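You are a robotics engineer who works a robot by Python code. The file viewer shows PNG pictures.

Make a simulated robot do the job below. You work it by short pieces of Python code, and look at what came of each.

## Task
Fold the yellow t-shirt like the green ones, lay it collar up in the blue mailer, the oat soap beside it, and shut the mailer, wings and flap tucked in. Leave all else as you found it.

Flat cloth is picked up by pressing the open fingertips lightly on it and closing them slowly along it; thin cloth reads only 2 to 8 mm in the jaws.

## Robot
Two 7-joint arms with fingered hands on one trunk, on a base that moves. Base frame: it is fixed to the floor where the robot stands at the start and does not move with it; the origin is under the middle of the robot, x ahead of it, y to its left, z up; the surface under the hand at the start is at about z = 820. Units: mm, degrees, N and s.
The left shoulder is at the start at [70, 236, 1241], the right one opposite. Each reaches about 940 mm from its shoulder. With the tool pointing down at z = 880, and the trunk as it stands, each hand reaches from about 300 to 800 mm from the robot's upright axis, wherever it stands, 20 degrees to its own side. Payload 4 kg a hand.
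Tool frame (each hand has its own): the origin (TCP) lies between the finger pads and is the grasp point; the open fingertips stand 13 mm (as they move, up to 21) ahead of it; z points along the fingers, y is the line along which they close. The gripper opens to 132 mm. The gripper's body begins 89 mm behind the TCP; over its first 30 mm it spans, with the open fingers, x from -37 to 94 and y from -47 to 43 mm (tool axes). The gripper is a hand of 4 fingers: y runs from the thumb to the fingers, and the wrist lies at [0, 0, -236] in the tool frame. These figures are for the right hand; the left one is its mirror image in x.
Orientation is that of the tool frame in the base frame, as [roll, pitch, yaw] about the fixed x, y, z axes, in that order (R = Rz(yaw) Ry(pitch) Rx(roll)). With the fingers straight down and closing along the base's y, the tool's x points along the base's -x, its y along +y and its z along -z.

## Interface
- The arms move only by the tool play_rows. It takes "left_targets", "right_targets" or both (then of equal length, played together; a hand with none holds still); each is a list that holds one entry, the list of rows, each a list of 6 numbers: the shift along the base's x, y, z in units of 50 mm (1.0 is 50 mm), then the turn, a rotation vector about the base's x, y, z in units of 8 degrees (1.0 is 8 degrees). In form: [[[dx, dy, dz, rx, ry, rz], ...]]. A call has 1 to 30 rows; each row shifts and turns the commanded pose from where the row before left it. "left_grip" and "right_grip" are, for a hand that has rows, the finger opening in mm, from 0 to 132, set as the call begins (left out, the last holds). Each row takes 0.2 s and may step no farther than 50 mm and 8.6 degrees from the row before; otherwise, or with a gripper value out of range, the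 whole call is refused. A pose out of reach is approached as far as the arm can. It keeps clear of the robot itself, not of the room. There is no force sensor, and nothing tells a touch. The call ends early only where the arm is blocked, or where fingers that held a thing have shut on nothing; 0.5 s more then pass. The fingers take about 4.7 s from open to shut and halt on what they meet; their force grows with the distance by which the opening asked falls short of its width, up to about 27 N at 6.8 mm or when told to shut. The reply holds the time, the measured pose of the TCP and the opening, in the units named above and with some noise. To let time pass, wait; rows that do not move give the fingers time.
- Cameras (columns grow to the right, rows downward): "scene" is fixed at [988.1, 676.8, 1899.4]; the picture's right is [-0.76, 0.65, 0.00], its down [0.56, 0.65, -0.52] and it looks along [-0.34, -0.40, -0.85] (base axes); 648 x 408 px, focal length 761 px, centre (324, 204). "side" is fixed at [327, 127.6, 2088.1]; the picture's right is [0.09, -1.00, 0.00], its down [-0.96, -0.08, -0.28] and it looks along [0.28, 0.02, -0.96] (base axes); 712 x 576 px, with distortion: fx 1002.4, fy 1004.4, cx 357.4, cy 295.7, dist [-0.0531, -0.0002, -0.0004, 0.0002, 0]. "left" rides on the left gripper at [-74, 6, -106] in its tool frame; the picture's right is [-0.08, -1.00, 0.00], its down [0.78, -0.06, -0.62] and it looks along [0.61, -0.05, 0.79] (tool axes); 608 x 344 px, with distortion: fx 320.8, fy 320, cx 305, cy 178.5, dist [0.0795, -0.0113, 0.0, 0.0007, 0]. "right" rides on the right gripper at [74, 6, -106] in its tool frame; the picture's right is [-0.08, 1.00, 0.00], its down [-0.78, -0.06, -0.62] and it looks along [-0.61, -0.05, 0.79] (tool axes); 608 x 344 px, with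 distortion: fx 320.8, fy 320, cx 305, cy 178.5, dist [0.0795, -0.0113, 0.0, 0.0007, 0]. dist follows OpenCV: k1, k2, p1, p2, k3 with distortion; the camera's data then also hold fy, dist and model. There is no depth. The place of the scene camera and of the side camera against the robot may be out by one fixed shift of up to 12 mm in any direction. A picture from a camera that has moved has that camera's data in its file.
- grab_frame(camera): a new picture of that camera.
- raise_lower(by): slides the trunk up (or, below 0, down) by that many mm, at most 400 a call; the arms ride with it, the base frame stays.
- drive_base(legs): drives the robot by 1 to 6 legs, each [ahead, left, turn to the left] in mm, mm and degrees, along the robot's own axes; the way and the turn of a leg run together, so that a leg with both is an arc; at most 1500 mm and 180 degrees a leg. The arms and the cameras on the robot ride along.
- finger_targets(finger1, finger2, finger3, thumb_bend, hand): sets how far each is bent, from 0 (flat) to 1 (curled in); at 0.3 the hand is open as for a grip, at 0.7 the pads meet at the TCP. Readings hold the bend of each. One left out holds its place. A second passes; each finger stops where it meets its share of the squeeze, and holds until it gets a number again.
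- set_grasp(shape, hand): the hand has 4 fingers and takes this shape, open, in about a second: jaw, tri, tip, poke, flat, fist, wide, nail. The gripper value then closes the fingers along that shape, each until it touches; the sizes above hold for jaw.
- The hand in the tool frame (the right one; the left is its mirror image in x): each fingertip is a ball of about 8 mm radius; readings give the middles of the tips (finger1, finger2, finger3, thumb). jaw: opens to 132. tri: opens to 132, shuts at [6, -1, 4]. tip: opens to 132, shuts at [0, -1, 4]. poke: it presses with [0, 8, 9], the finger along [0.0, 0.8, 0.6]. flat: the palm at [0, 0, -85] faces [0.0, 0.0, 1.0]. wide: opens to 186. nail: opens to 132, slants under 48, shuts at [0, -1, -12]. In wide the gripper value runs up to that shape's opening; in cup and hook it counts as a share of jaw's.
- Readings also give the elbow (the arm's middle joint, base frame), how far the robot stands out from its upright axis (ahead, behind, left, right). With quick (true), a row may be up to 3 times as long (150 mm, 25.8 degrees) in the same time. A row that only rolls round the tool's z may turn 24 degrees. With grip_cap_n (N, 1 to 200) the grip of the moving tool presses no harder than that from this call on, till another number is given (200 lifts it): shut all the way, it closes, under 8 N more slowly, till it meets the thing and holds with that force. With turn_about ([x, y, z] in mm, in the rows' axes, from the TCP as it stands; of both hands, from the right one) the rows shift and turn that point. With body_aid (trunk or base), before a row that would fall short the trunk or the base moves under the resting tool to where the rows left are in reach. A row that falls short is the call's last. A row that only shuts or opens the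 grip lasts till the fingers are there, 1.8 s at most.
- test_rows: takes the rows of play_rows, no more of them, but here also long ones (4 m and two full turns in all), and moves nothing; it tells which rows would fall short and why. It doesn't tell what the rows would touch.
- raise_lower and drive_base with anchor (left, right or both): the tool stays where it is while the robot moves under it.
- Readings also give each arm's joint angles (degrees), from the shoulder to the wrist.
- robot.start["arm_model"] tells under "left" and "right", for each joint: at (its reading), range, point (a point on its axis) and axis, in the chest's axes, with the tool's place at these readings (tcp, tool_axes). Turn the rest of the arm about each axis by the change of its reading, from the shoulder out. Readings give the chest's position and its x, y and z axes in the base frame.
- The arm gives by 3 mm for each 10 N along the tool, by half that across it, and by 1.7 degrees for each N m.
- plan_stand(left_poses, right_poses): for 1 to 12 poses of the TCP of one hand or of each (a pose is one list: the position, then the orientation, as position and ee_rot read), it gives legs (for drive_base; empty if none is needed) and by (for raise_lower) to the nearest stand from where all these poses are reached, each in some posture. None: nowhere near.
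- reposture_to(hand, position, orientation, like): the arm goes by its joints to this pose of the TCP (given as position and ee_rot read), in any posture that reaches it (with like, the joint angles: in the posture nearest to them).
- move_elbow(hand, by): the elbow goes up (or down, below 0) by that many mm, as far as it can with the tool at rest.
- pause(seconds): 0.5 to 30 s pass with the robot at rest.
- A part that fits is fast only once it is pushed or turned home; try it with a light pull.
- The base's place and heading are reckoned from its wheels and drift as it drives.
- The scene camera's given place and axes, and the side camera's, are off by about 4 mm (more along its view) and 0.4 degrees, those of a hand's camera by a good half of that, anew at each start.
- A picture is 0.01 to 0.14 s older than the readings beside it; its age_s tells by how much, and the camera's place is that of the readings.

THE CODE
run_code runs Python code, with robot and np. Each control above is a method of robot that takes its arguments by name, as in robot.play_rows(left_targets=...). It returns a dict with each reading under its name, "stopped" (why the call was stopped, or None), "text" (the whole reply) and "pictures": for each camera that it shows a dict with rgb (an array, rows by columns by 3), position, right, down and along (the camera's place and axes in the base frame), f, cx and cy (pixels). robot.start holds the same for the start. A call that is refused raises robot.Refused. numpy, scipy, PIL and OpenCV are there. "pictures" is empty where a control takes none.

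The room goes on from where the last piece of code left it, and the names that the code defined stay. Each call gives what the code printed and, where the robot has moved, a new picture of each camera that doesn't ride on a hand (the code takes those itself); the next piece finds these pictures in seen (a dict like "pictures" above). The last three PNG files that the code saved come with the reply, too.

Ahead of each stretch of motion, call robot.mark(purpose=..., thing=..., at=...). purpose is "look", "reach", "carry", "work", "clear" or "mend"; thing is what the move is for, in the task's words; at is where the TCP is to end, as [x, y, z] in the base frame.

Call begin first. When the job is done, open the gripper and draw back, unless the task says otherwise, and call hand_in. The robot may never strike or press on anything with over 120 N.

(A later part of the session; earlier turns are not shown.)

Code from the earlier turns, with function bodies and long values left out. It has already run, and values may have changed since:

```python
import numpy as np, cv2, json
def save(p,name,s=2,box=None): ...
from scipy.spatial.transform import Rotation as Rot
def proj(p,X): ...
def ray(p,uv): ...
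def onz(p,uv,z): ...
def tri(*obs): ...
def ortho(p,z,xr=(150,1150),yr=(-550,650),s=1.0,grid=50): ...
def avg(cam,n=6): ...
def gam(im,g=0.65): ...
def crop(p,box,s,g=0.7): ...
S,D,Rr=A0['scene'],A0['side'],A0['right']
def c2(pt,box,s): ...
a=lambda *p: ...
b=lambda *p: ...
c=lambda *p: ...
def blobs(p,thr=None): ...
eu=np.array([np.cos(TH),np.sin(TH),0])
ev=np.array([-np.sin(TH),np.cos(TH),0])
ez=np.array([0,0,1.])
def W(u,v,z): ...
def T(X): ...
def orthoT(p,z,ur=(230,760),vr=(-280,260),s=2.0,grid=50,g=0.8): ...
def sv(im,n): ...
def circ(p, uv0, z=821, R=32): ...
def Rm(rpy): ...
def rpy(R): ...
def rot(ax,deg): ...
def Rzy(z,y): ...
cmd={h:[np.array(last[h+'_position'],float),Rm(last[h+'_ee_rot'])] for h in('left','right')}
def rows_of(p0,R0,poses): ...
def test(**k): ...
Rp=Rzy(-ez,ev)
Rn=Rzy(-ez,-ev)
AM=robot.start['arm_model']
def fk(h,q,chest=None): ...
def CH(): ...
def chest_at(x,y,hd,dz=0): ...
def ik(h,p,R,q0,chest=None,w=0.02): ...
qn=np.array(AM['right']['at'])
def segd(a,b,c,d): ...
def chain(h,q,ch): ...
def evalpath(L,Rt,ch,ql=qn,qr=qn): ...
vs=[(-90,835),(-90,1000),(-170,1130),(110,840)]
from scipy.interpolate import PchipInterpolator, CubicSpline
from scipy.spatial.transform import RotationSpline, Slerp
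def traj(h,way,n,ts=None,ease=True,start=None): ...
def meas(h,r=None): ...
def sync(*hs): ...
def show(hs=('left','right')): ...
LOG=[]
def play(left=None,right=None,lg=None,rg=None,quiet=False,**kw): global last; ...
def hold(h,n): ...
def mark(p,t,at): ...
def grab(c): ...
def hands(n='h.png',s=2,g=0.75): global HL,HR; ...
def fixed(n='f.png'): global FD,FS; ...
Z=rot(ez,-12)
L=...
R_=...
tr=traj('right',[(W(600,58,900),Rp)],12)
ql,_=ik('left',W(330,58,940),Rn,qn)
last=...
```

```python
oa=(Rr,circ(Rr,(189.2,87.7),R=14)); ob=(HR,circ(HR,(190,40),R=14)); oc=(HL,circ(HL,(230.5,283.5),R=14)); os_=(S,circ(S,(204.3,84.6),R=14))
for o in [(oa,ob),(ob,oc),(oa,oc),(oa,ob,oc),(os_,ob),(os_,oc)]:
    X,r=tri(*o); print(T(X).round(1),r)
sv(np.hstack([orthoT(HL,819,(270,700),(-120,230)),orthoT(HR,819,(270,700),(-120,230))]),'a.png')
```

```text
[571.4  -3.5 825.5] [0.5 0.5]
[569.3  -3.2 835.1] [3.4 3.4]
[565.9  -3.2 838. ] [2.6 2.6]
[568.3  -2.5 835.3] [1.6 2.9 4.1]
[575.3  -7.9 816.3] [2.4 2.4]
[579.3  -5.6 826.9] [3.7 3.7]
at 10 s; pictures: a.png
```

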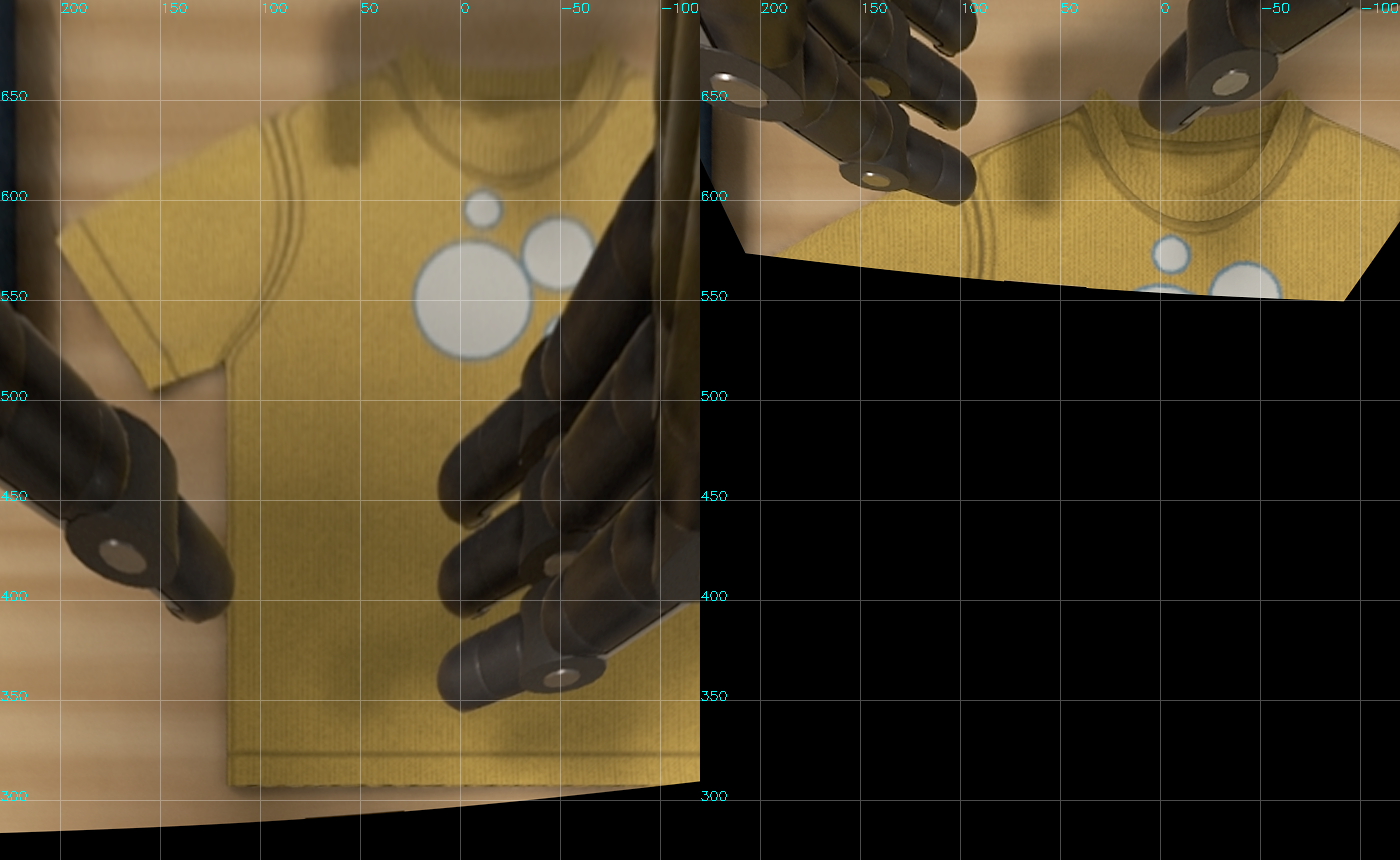

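```python
HL1,HR1=HL,HR
mark('reach','yellow t-shirt',W(596,59,836))
play(left=traj('left',[(W(333,54,850),Rn)],8),right=traj('right',[(W(596,60,848),Rp)],8))
hands()
```

```text
left T [333.2  54.  849.6] err [ 0.2  0.  -0.4] rot [-0.   0.3 -0.2] open 47.8 bend [0.56, 0.56, 0.56, 0.55] q [ 106.   -4. -119.  117.  -56.    1.  101.]
right T [595.4  58.1 848.9] err [-0.6 -1.9  0.9] rot [ 0.1 -0.  -0.1] open 48.1 bend [0.56, 0.56, 0.56, 0.55] q [ 100.   15. -123.   81.  -62.   14.   82.]
t 12.7 stopped None chest [5.1, -0.8, 1241.0]
at 13 s; pictures: scene, side, h.png
```

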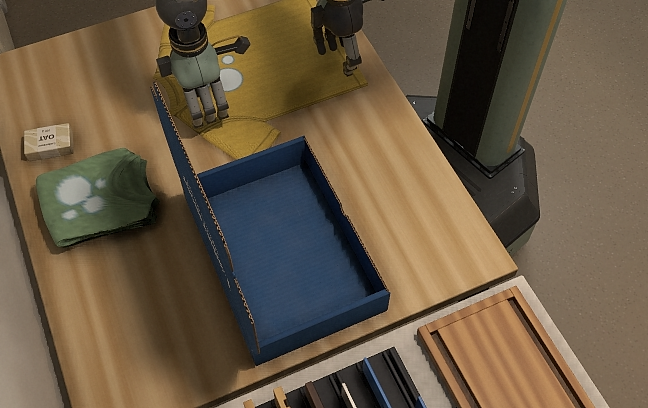

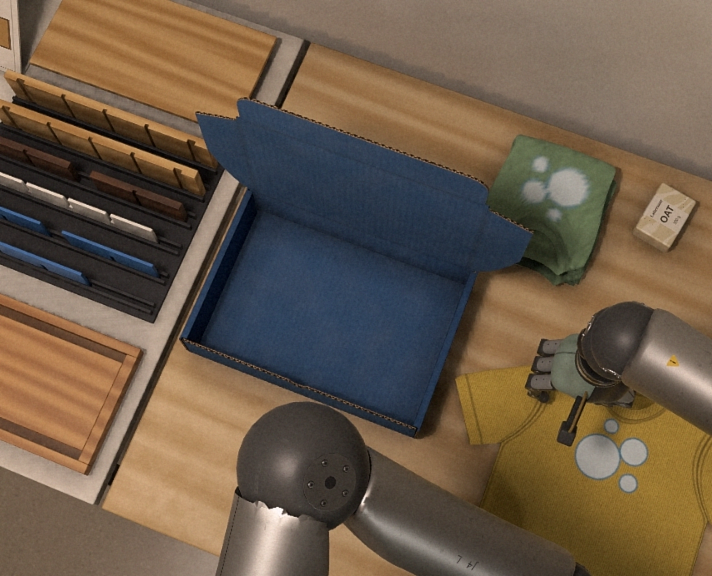

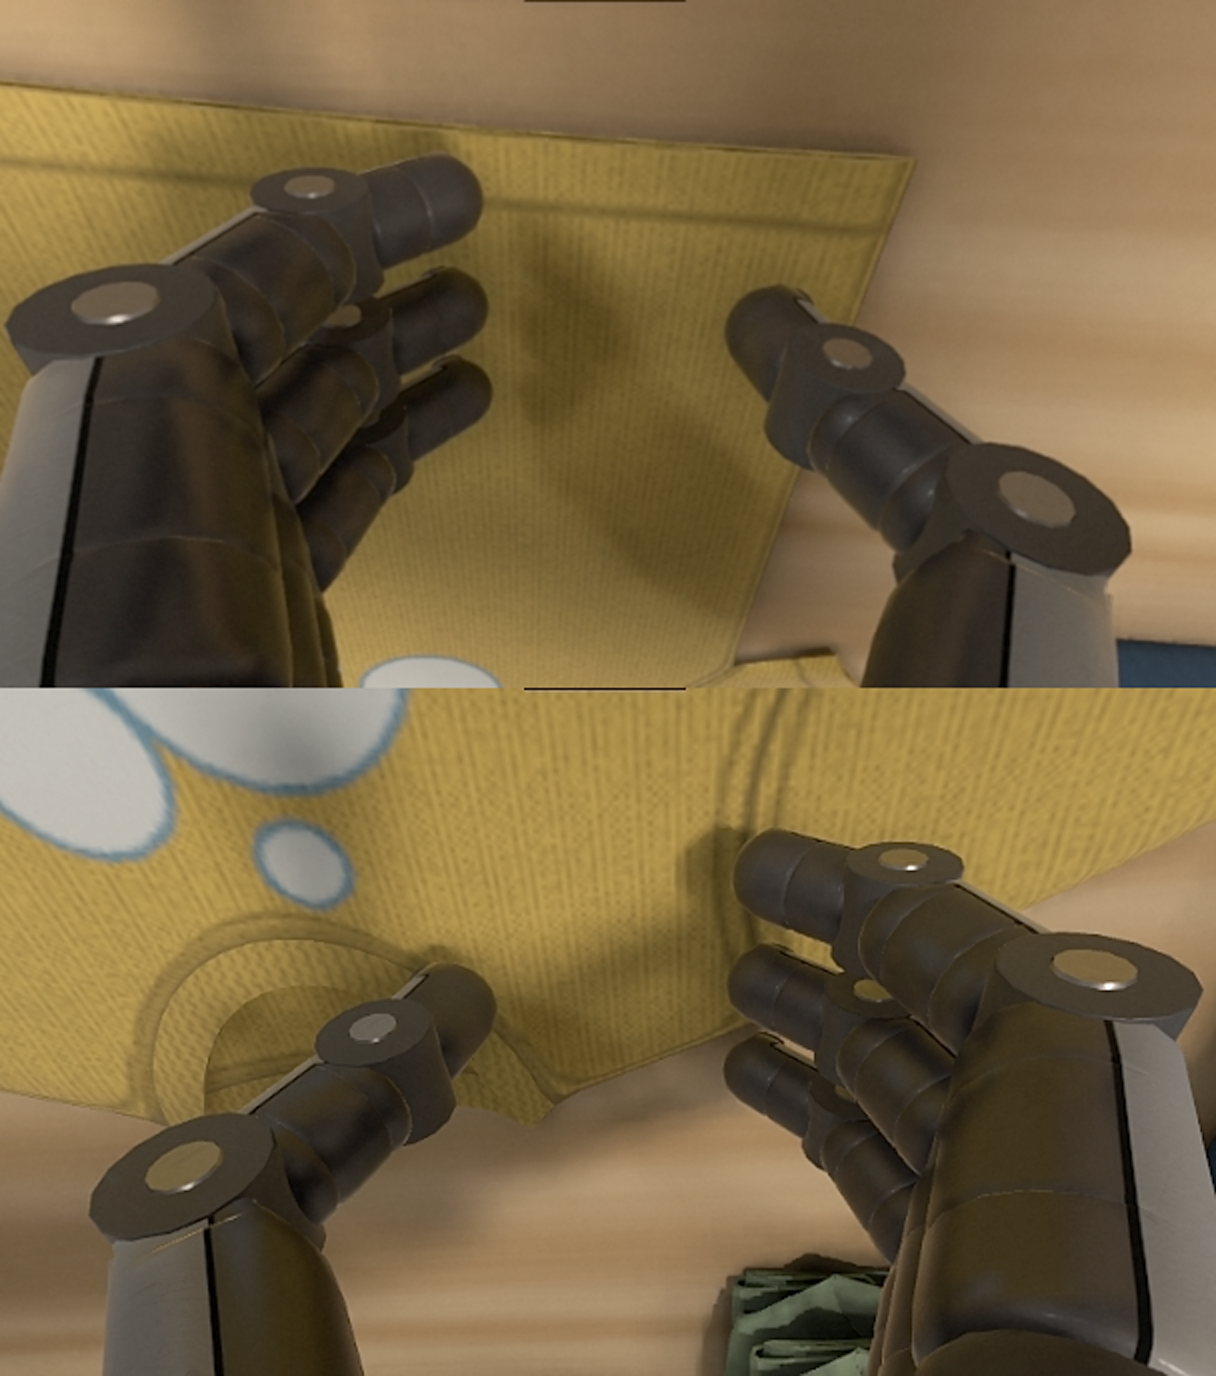

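```python
h2=lambda x,y:((x+.5)/2-.5,((y%688)+.5)/2-.5)
print(T(tri((HL1,h2(795,68)),(HL,h2(914,158)))[0]),tri((HL1,h2(795,68)),(HL,h2(914,158)))[1])
print(T(tri((HL1,h2(697,492)),(HL,h2(734,662)))[0]))
od=(HR,circ(HR,h2(304,864),z=824,R=14))
for o in [(ob,od),(oa,od)]:
    X,r=tri(*o); print(T(X).round(1),r)
print(T(tri((HR1,h2(560,1008)),(HR,h2(543,1124)))[0]))
def planez(p1,p2,ur,vr,zs):
    out=[]
    for z in zs:
        a_=cv2.GaussianBlur(orthoT(p1,z,ur,vr,2,0)[...,1].astype(np.float32),(0,0),1.5); b_=cv2.GaussianBlur(orthoT(p2,z,ur,vr,2,0)[...,1].astype(np.float32),(0,0),1.5)
        a_-=cv2.GaussianBlur(a_,(0,0),8); b_-=cv2.GaussianBlur(b_,(0,0),8)
        out.append((z,round(float(np.corrcoef(a_.ravel(),b_.ravel())[0,1]),2)))
    return out
print(planez(HL1,HL,(298,328),(70,125),range(816,834,2)))
print(planez(HR1,HR,(560,590),(-50,20),range(816,834,2)))
```

```text
[306.23161155 115.48246658 822.8       ] [0.6 0.6]
[512.58731125 116.70933272 824.2       ]
[571.3  -3.1 825.3] [0. 0.]
[572.5  -4.6 822.9] [0.4 0.4]
[652.96608152  34.20696392 822.6       ]
[(816, 0.83), (818, 0.88), (820, 0.89), (822, 0.89), (824, 0.86), (826, 0.79), (828, 0.68), (830, 0.54), (832, 0.39)]
[(816, 0.65), (818, 0.74), (820, 0.82), (822, 0.89), (824, 0.94), (826, 0.95), (828, 0.9), (830, 0.82), (832, 0.72)]
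at 13 s; pictures: none, as the robot has not moved
```

```python
def tips(hs=('left','right')):
    for h in hs: print(h,last[h+'_fingertips'])
play(left=traj('left',[(W(333,55,835.5),Rn)],4),right=traj('right',[(W(597,60,834.5),Rp)],4)); tips()
play(left=traj('left',[(W(333,55,833),Rn)],2),right=traj('right',[(W(597,60,832),Rp)],2)); tips()
hands()
```

```text
left T [333.3  55.3 835.6] err [0.3 0.3 0.1] rot [-0.1  0.2 -0.2] open 47.8 bend [0.56, 0.56, 0.56, 0.55] q [ 104.   -4. -121.  116.  -55.   -0.  100.]
right T [596.8  58.2 835.8] err [-0.2 -1.8  1.3] rot [ 0.1  0.1 -0.2] open 48.1 bend [0.56, 0.56, 0.56, 0.55] q [  99.   15. -123.   79.  -61.   14.   82.]
t 14.0 stopped None chest [4.9, -0.9, 1241.1]
left [[-23.1, 32.4, 5.2], [-0.3, 31.9, 4.7], [23.3, 32.1, 5.2], [0.1, -34.4, 4.5]]
right [[23.2, 32.1, 3.9], [-0.1, 31.9, 4.8], [-22.8, 30.4, 4.8], [0.0, -33.5, 3.1]]
left T [333.3  55.2 834.9] err [0.3 0.2 1.9] rot [-0.3  0.3 -0.2] open 48.1 bend [0.56, 0.56, 0.56, 0.55] q [ 104.   -4. -121.  116.  -55.   -0.  100.]
right T [596.7  58.5 835.7] err [-0.3 -1.5  3.7] rot [ 0.3 -0.1 -0.1] open 47.3 bend [0.56, 0.56, 0.56, 0.55] q [  98.   15. -123.   79.  -61.   13.   82.]
t 15.0 stopped None chest [3.7, -0.5, 1241.4]
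left [[-23.1, 32.4, 5.2], [-0.3, 31.9, 4.7], [23.3, 32.1, 5.2], [0.1, -34.4, 4.5]]
right [[23.5, 30.4, 5.4], [0.2, 30.4, 5.1], [-22.8, 30.4, 4.8], [0.0, -33.5, 3.1]]
at 15 s; pictures: scene, side, h.png
```

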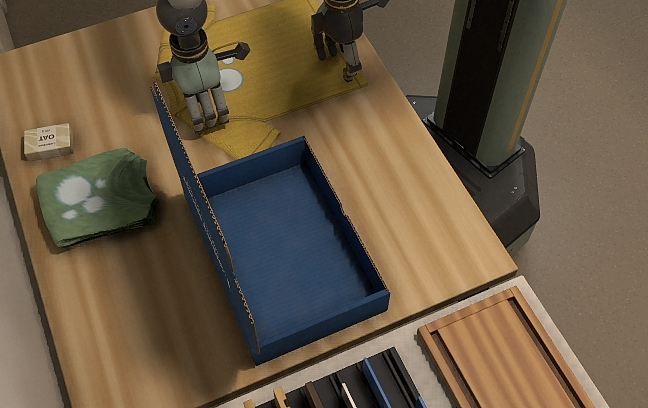

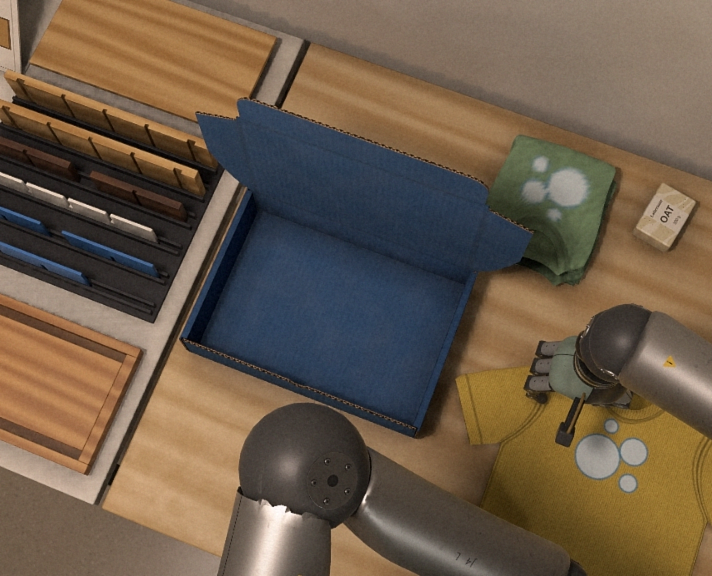

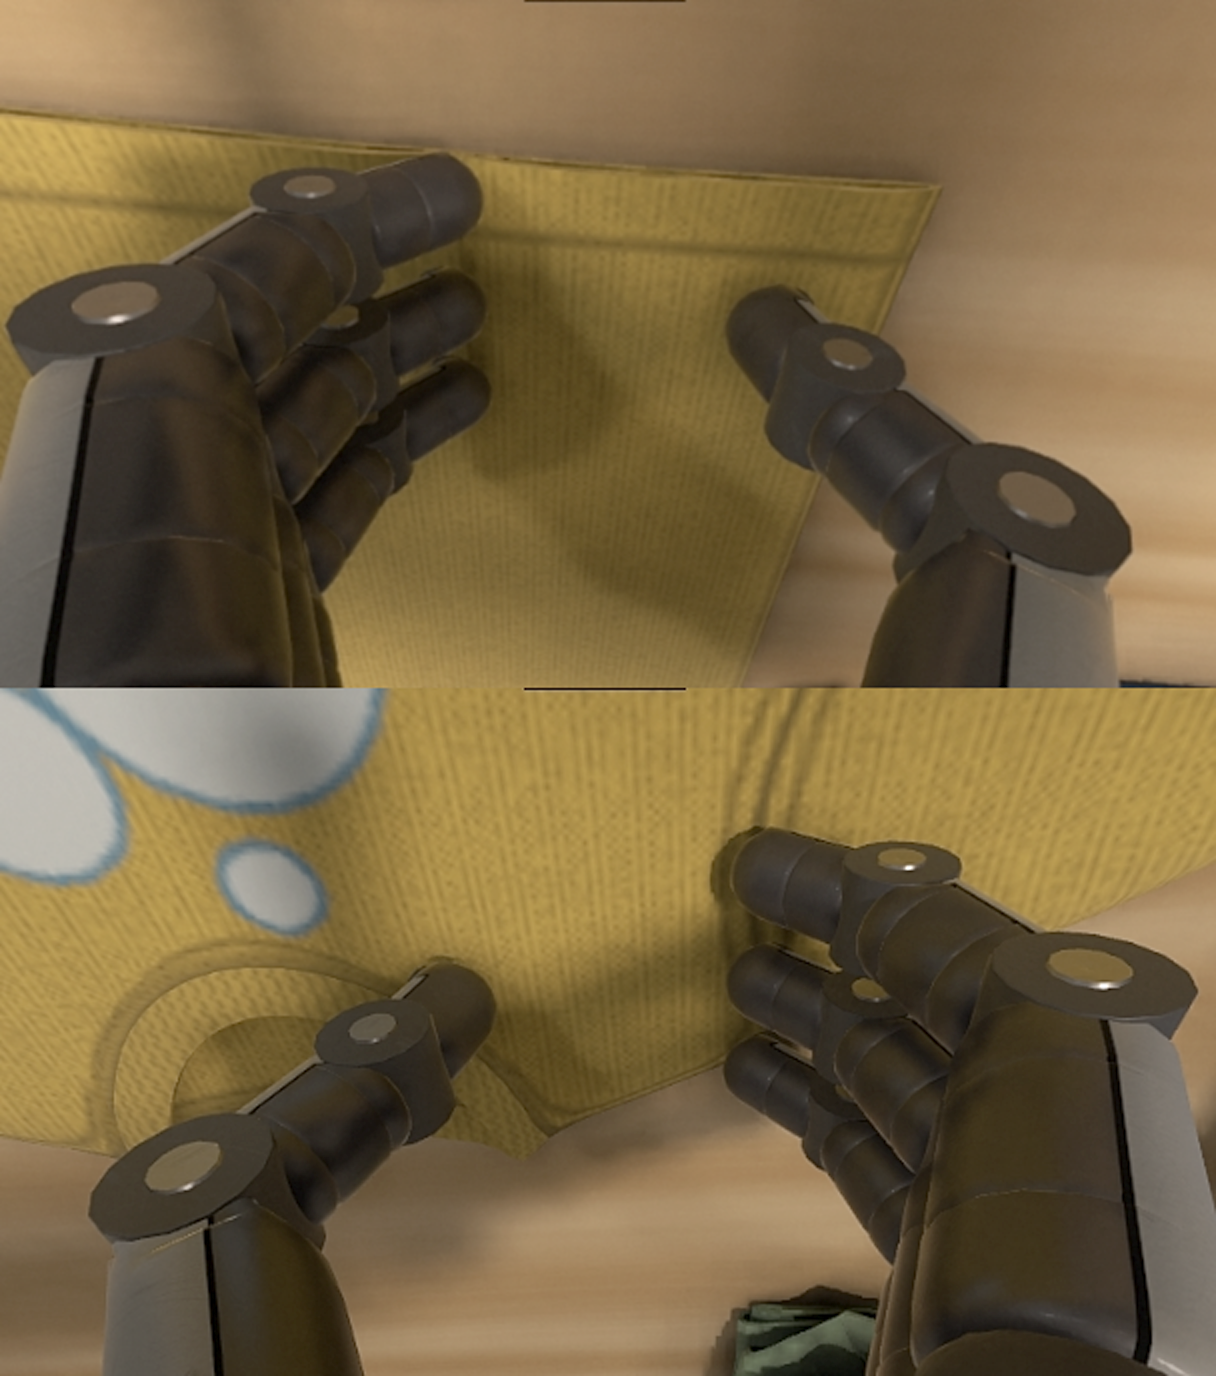

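```python
RL=rot(eu,-0.7)@Rn; RR=rot(eu,0.9)@Rp
mark('reach','yellow t-shirt',W(597,60,833))
play(left=traj('left',[(W(333,55,833),RL)],2)+[(W(333,55,833),RL)]*9,right=traj('right',[(W(597,60,832.3),RR)],2)+[(W(597,60,832.3),RR)]*9,lg=0,rg=0); tips()
hands()
```

```text
left T [333.8  54.1 835.6] err [ 0.8 -0.9  2.6] rot [-0.1  0.1 -0.2] open 0.3 bend [0.72, 0.68, 0.71, 0.69] q [ 104.   -4. -121.  116.  -55.   -0.  100.]
right T [596.1  59.  835.6] err [-0.9 -1.   3.3] rot [ 0.1 -0.1 -0.1] open 1.4 bend [0.71, 0.71, 0.71, 0.67] q [  98.   16. -123.   80.  -60.   13.   82.]
t 17.8 stopped None chest [3.6, -0.9, 1241.3]
left [[-22.8, 2.8, 6.0], [-0.1, 11.3, 5.6], [23.3, 4.5, 5.8], [0.3, -11.9, 4.3]]
right [[22.5, 6.1, 5.3], [0.7, 6.3, 6.8], [-23.4, 3.9, 6.2], [0.1, -14.8, 3.8]]
at 18 s; pictures: scene, side, h.png
```

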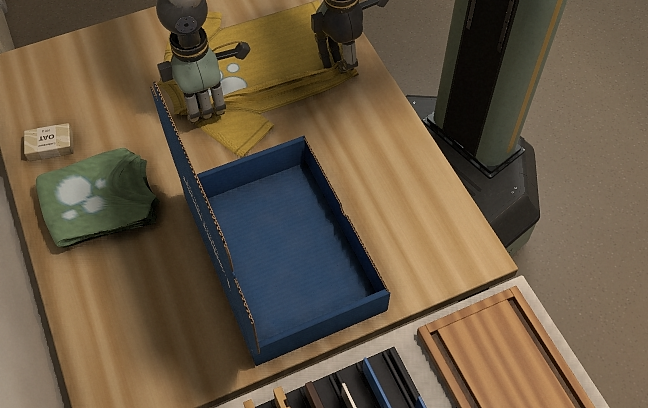

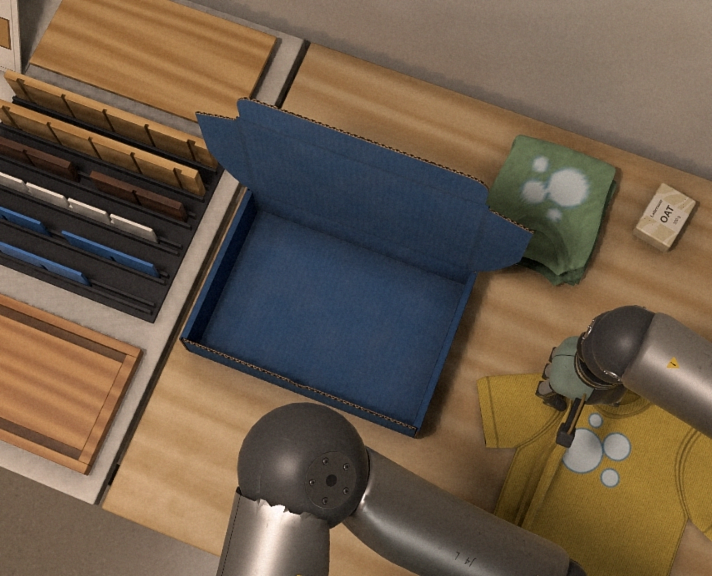

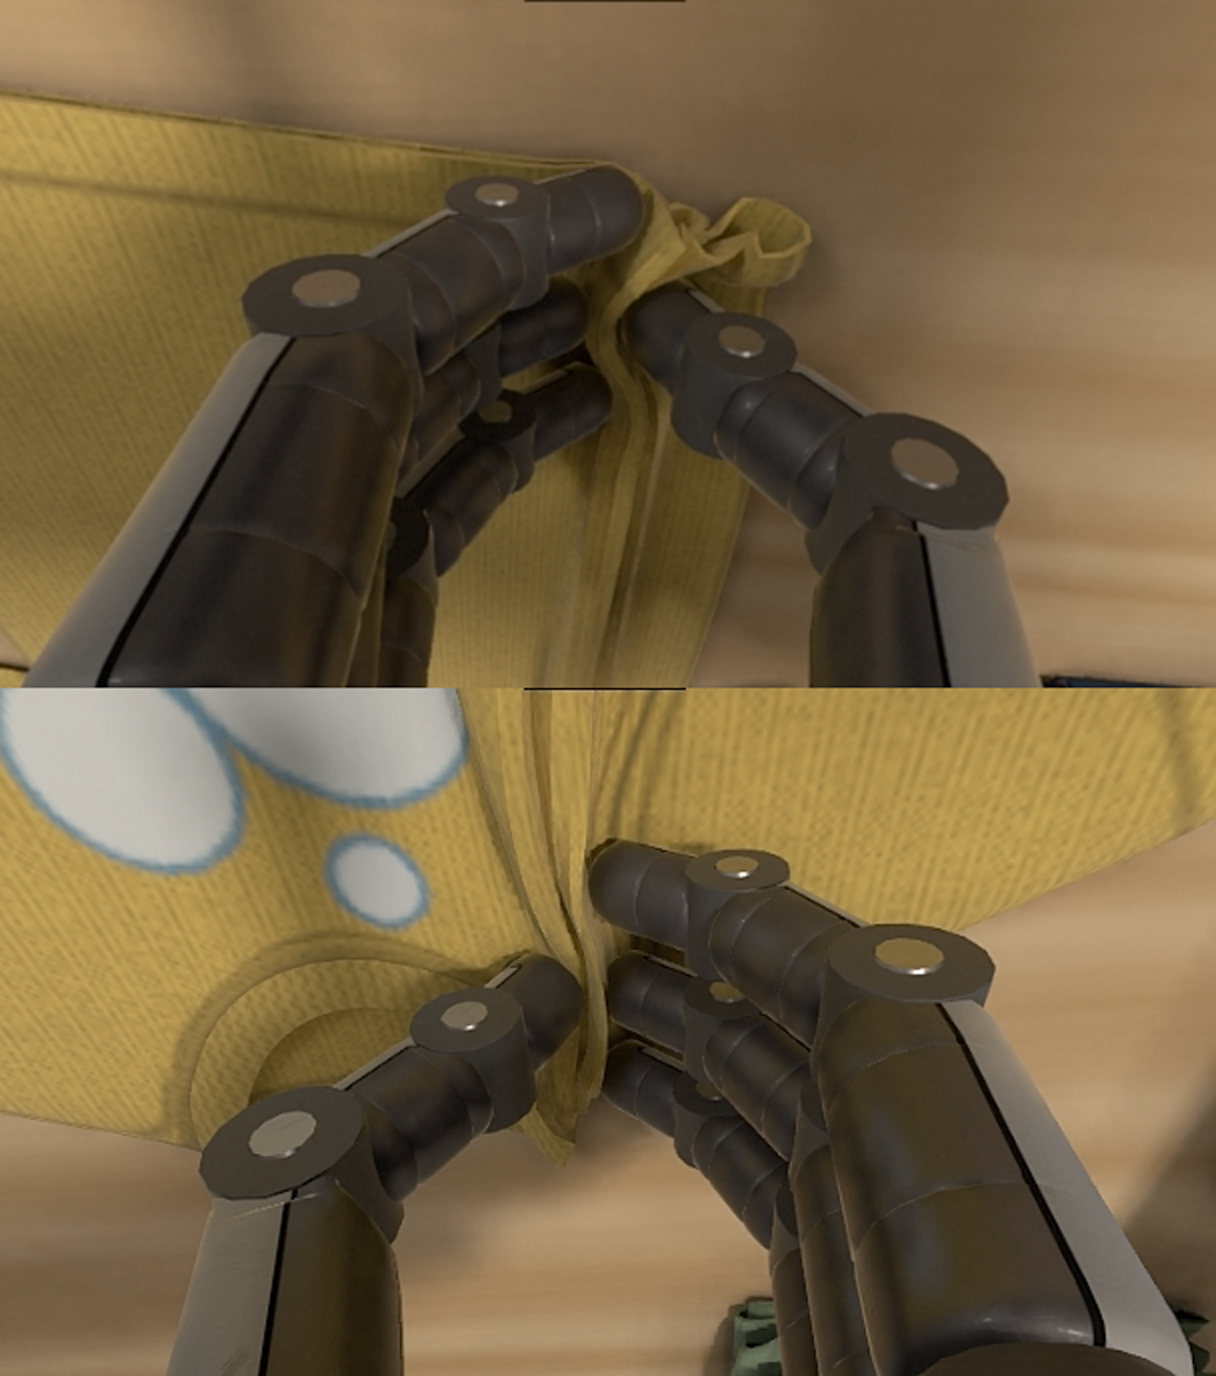

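```python
mark('work','yellow t-shirt',W(365,180,1115))
play(left=traj('left',[(W(331,55,905),RL)],8),right=traj('right',[(W(598,60,905),RR)],8)); tips()
hands()
```

```text
left T [331.5  55.3 905.3] err [0.5 0.3 0.3] rot [-0.1  0.1 -0.2] open 0.0 bend [0.78, 0.67, 0.74, 0.73] q [ 112.   -0. -114.  122.  -58.    7.  103.]
right T [596.4  58.9 906.3] err [-1.6 -1.1  1.3] rot [-0.  -0.1 -0.1] open 0.0 bend [0.73, 0.7, 0.79, 0.68] q [ 106.   17. -120.   84.  -65.   17.   83.]
t 19.9 stopped None chest [4.8, -0.7, 1241.1]
left [[-22.5, -11.1, -2.2], [0.3, 12.9, 6.6], [22.7, -2.4, 3.0], [0.0, -4.7, 1.2]]
right [[22.9, 0.5, 3.1], [-0.1, 8.2, 5.7], [-23.3, -12.6, -1.8], [-0.1, -11.1, 3.0]]
at 20 s; pictures: scene, side, h.png
```

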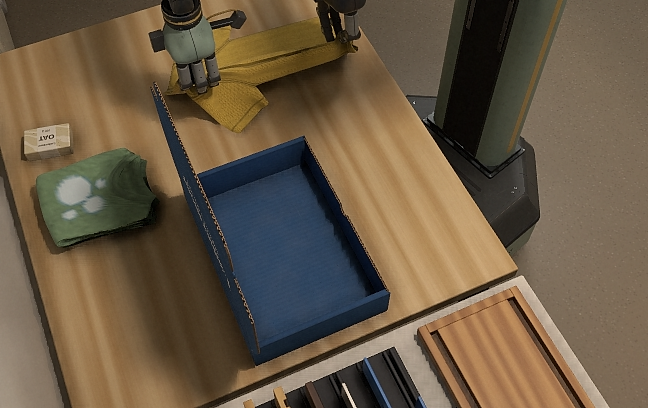

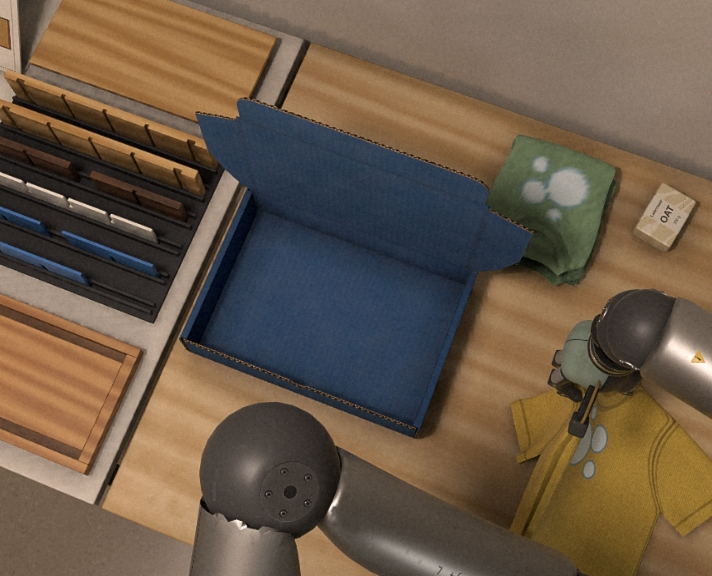

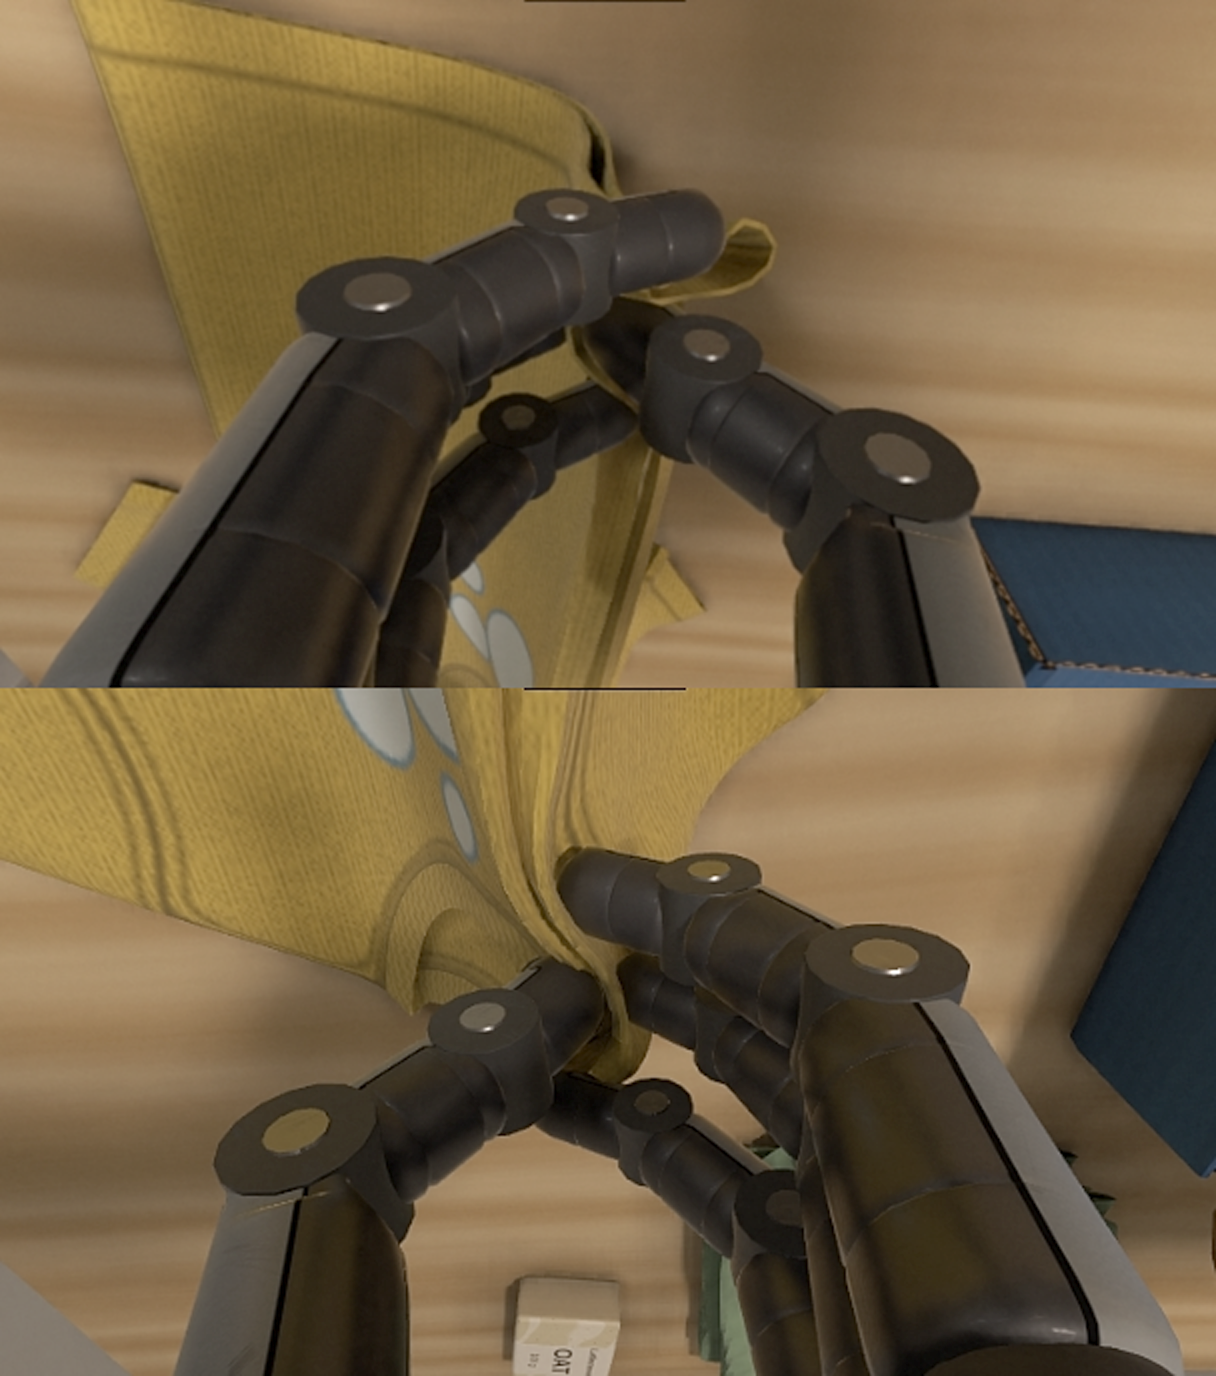

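```python
s25=lambda x,y:((x+.5)/2.5-.5,(y+.5)/2.5-.5); s2=lambda x,y:((x+.5)/2-.5,(y+.5)/2-.5)
# shift of the side camera, from the print and the soap
D2=dict(D); D2['position']=D['position']+np.array([-3,12,4.]); S2=dict(S); S2['position']=S['position']+np.array([0,1,4.])
print(onz(D2,(627.5,483.0),823),onz(S2,(227.5,59.4),823))
print('wing tip R',T(tri((S2,s25(378,215)),(D2,s2(1066,465)))[0]),tri((S2,s25(378,215)),(D2,s2(1066,465)))[1])
print('wing tip L',T(tri((S2,s25(633,803)),(D2,s2(392,226)))[0]),tri((S2,s25(633,803)),(D2,s2(392,226)))[1])
print('front R top',T(tri((S2,s25(761,341)),(D2,s2(833,857)))[0]),'front L top',T(tri((S2,s25(973,730)),(D2,s2(361,678)))[0]))
Z=rot(ez,-12); vp=Z@ev; up=Z@eu
Ltop=W(388,205,1118); Rtop=Ltop+267.5*up
print(T(Rtop))
L=traj('left',[(W(340,75,1010),rot(ez,-3)@RL),(Ltop,Z@RL)],18,ts=[.45,1])
R_=traj('right',[(W(340,75,1010)+267.5*(rot(ez,-3)@eu),rot(ez,-3)@RR),(Rtop,Z@RR)],18,ts=[.45,1])
print([round(np.linalg.norm(x[0]-y[0])) for x,y in zip(L,R_)])
dd=-300*vp-278*ez
print(T(Ltop+dd),T(Rtop+dd))
r=test(left=L+[(Ltop+dd,Z@RL)],right=R_+[(Rtop+dd,Z@RR)])
```

```text
[ 483.83275723 -187.73902067  823.        ] [ 482.75668427 -187.16758854  823.        ]
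wing tip R [ 689.35154237  179.77522364 1074.3       ] [0.1 0.1]
wing tip L [ 690.32126378  574.74289275 1078.6       ] [2.3 2.3]
front R top [476.33078047 225.01110544 890.8       ] front L top [477.38167765 534.80152753 890.1       ]
[ 649.6544832   149.38362271 1118.        ]
[267, 267, 267, 267, 267, 267, 267, 267, 268, 268, 268, 268, 267, 267, 267, 267, 267, 267]
[325.62649275 -88.44428022 840.        ] [ 587.28097595 -144.06065751  840.        ]
every row is in reach
left fingertips at the last pose, as now bent (base frame): [[274.0, -154.0, 842.0], [283.0, -186.0, 834.0], [310.0, -184.0, 837.0], [291.0, -170.0, 839.0]]
right fingertips at the last pose, as now bent (base frame): [[504.0, -291.0, 837.0], [528.0, -294.0, 835.0], [539.0, -323.0, 842.0], [519.0, -311.0, 837.0]]
at 20 s; pictures: scene, side
```

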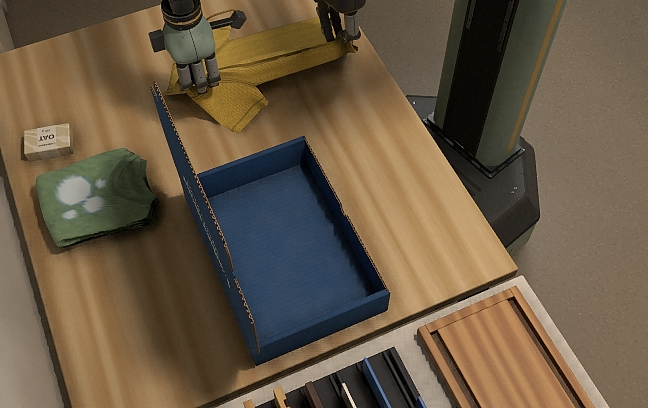

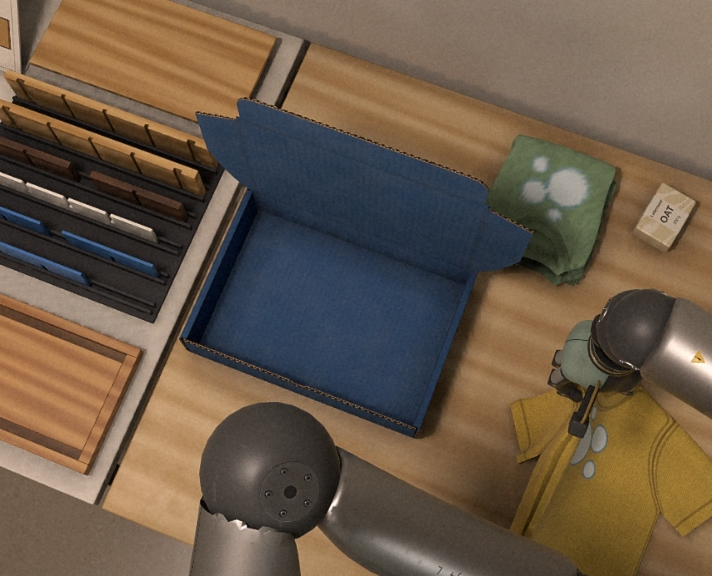

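```python
Z=rot(ez,-9); vp=Z@ev; up=Z@eu
Ltop=W(360,192,1116); Rtop=Ltop+267.5*up
print(T(Rtop))
L=traj('left',[(W(336,75,1010),rot(ez,-2.5)@RL),(Ltop,Z@RL)],18,ts=[.45,1])
R_=traj('right',[(W(336,75,1010)+267.5*(rot(ez,-2.5)@eu),rot(ez,-2.5)@RR),(Rtop,Z@RR)],18,ts=[.45,1])
dd=-290*vp-276*ez
print(T(Ltop+dd),T(Rtop+dd))
r=test(left=L+[(Ltop+dd,Z@RL)],right=R_+[(Rtop+dd,Z@RR)])
if 'every row' in r['text']:
    mark('work','yellow t-shirt',Rtop)
    play(left=L,right=R_); hands()
```

```text
[ 624.20663111  150.1537806  1116.        ]
[314.63400514 -94.42961877 840.        ] [ 578.84063625 -136.27583817  840.        ]
every row is in reach
left fingertips at the last pose, as now bent (base frame): [[260.0, -158.0, 842.0], [271.0, -189.0, 834.0], [298.0, -185.0, 837.0], [279.0, -173.0, 839.0]]
right fingertips at the last pose, as now bent (base frame): [[497.0, -282.0, 838.0], [521.0, -284.0, 835.0], [533.0, -312.0, 842.0], [513.0, -302.0, 837.0]]
left T [ 360.   193.1 1116.3] err [0.  1.1 0.3] rot [-0.4  0.1 -0.3] open 0.0 bend [0.79, 0.67, 0.74, 0.73] q [ 138.   27. -108.  124.  -69.   38.   72.]
right T [ 621.9  151.1 1117.5] err [-2.4  0.9  1.5] rot [-0.3  0.  -0. ] open 0.0 bend [0.73, 0.7, 0.79, 0.68] q [ 124.   -6. -130.   54.  -75.   52.   80.]
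t 24.2 stopped None chest [4.5, 1.2, 1242.0]
at 25 s; pictures: scene, side, h.png
```

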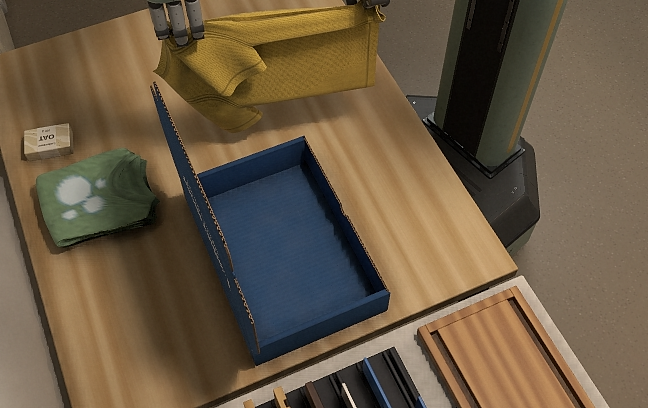

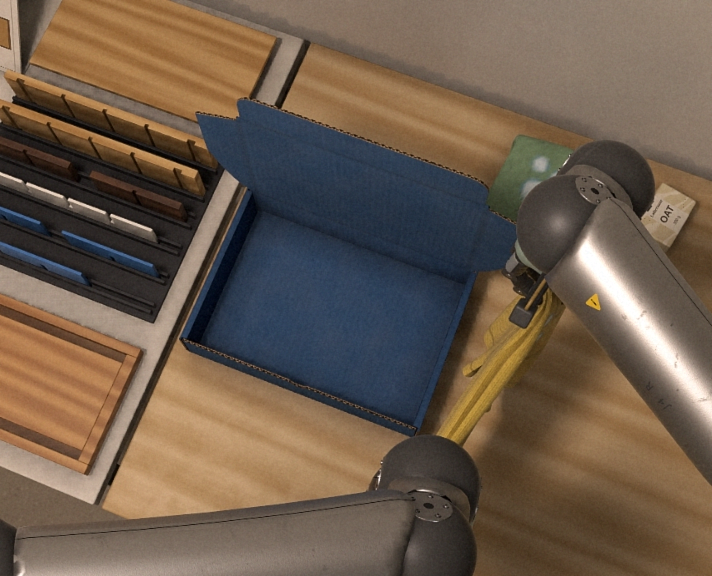

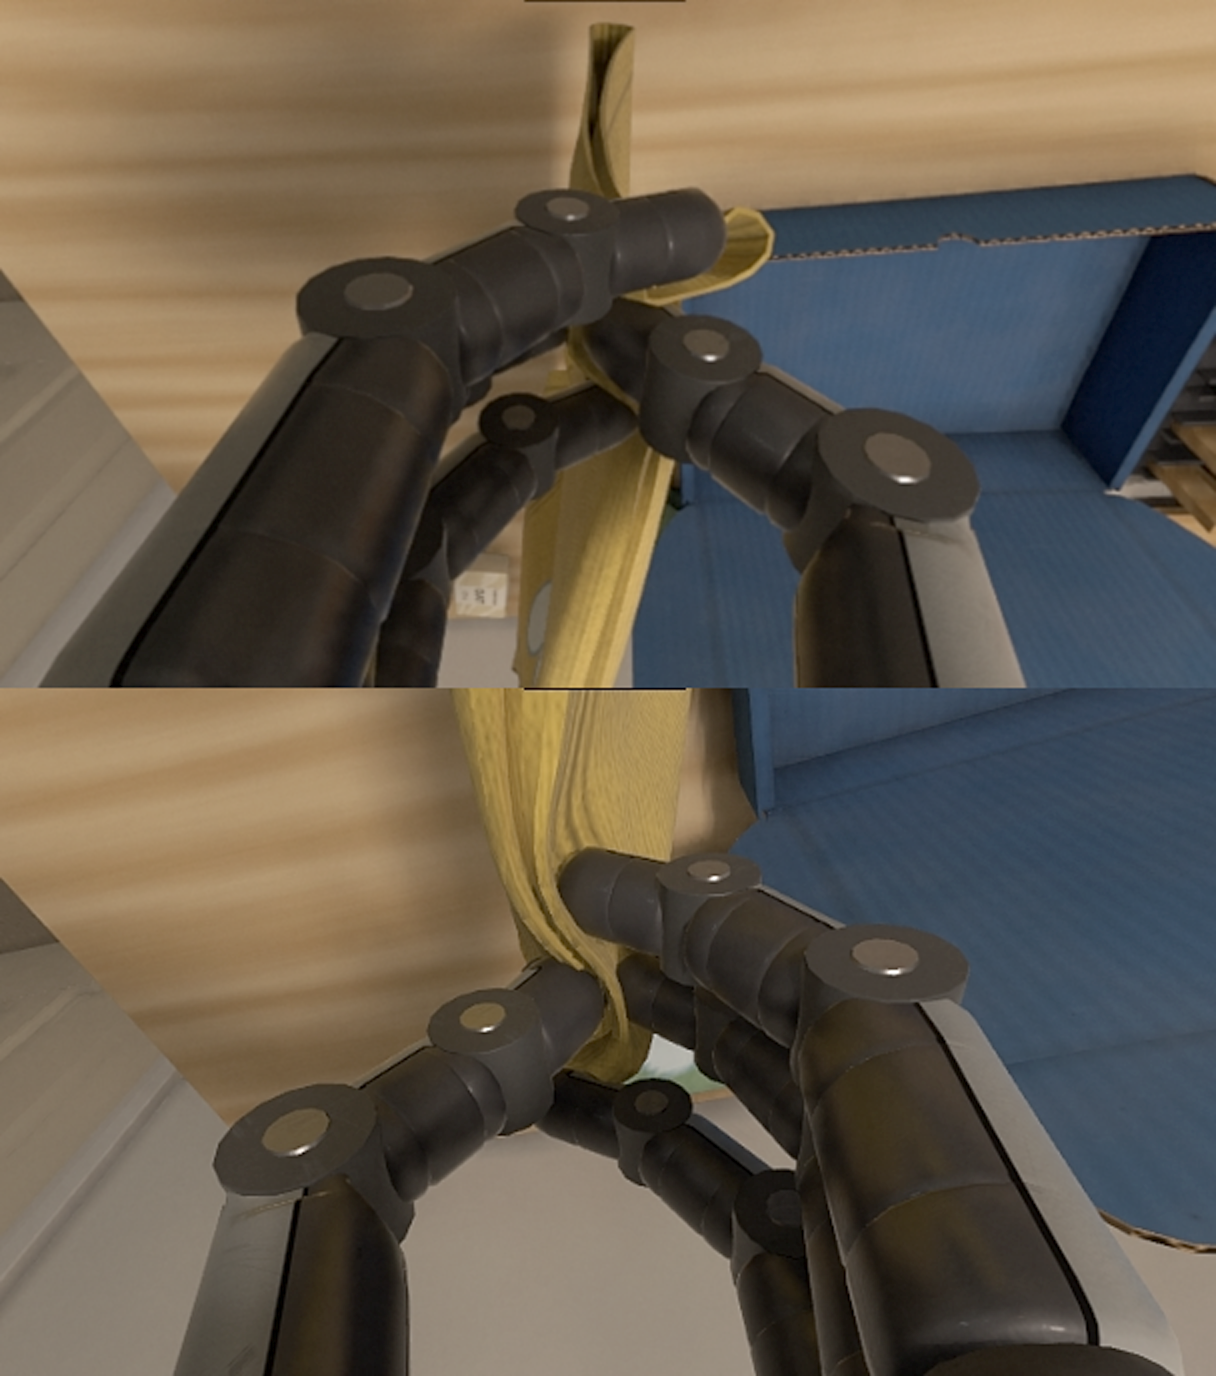

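```python
def fixcam(p,name):
    q=dict(p); q['position']=p['position']+{'scene':np.array([0,1,4.]),'side':np.array([-3,12,4.])}[name]; return q
def fx(n=3):
    global FS,FD
    FS,FD=fixcam(avg('scene',n),'scene'),fixcam(avg('side',n),'side')
def orthoP(p,O,ax,ay,xr,yr,s=2,grid=50,g=.75):
    xs=np.arange(xr[0],xr[1],1/s); ys=np.arange(yr[1],yr[0],-1/s)
    X,Y=np.meshgrid(xs,ys); uv=proj(p,O+X[...,None]*ax+Y[...,None]*ay).astype(np.float32)
    im=np.ascontiguousarray(gam(cv2.remap(p['rgb'],uv[...,0],uv[...,1],cv2.INTER_CUBIC),g)); ov=im.copy()
    for x in range(int(np.ceil(xr[0]/grid))*grid,xr[1],grid): cv2.line(ov,(int((x-xr[0])*s),0),(int((x-xr[0])*s),im.shape[0]),(255,255,255),1)
    for y in range(int(np.ceil(yr[0]/grid))*grid,yr[1],grid): cv2.line(ov,(0,int((yr[1]-y)*s)),(im.shape[1],int((yr[1]-y)*s)),(255,255,255),1)
    im=cv2.addWeighted(ov,.3,im,.7,0)
    for x in range(int(np.ceil(xr[0]/grid))*grid,xr[1],grid): cv2.putText(im,str(x),(int((x-xr[0])*s),12),0,.45,(0,255,255),1)
    for y in range(int(np.ceil(yr[0]/grid))*grid,yr[1],grid): cv2.putText(im,str(y),(0,int((yr[1]-y)*s)),0,.45,(0,255,255),1)
    return im
fx()
sv(orthoP(FS,Ltop*[1,1,0],up,ez,(-80,380),(780,1170)),'a.png')
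sv(crop(FS,(130,0,410,170),5),'b.png'); sv(crop(FD,(400,250,600,470),5),'c.png')
```

```text
at 26 s; pictures: a.png, b.png, c.png
```

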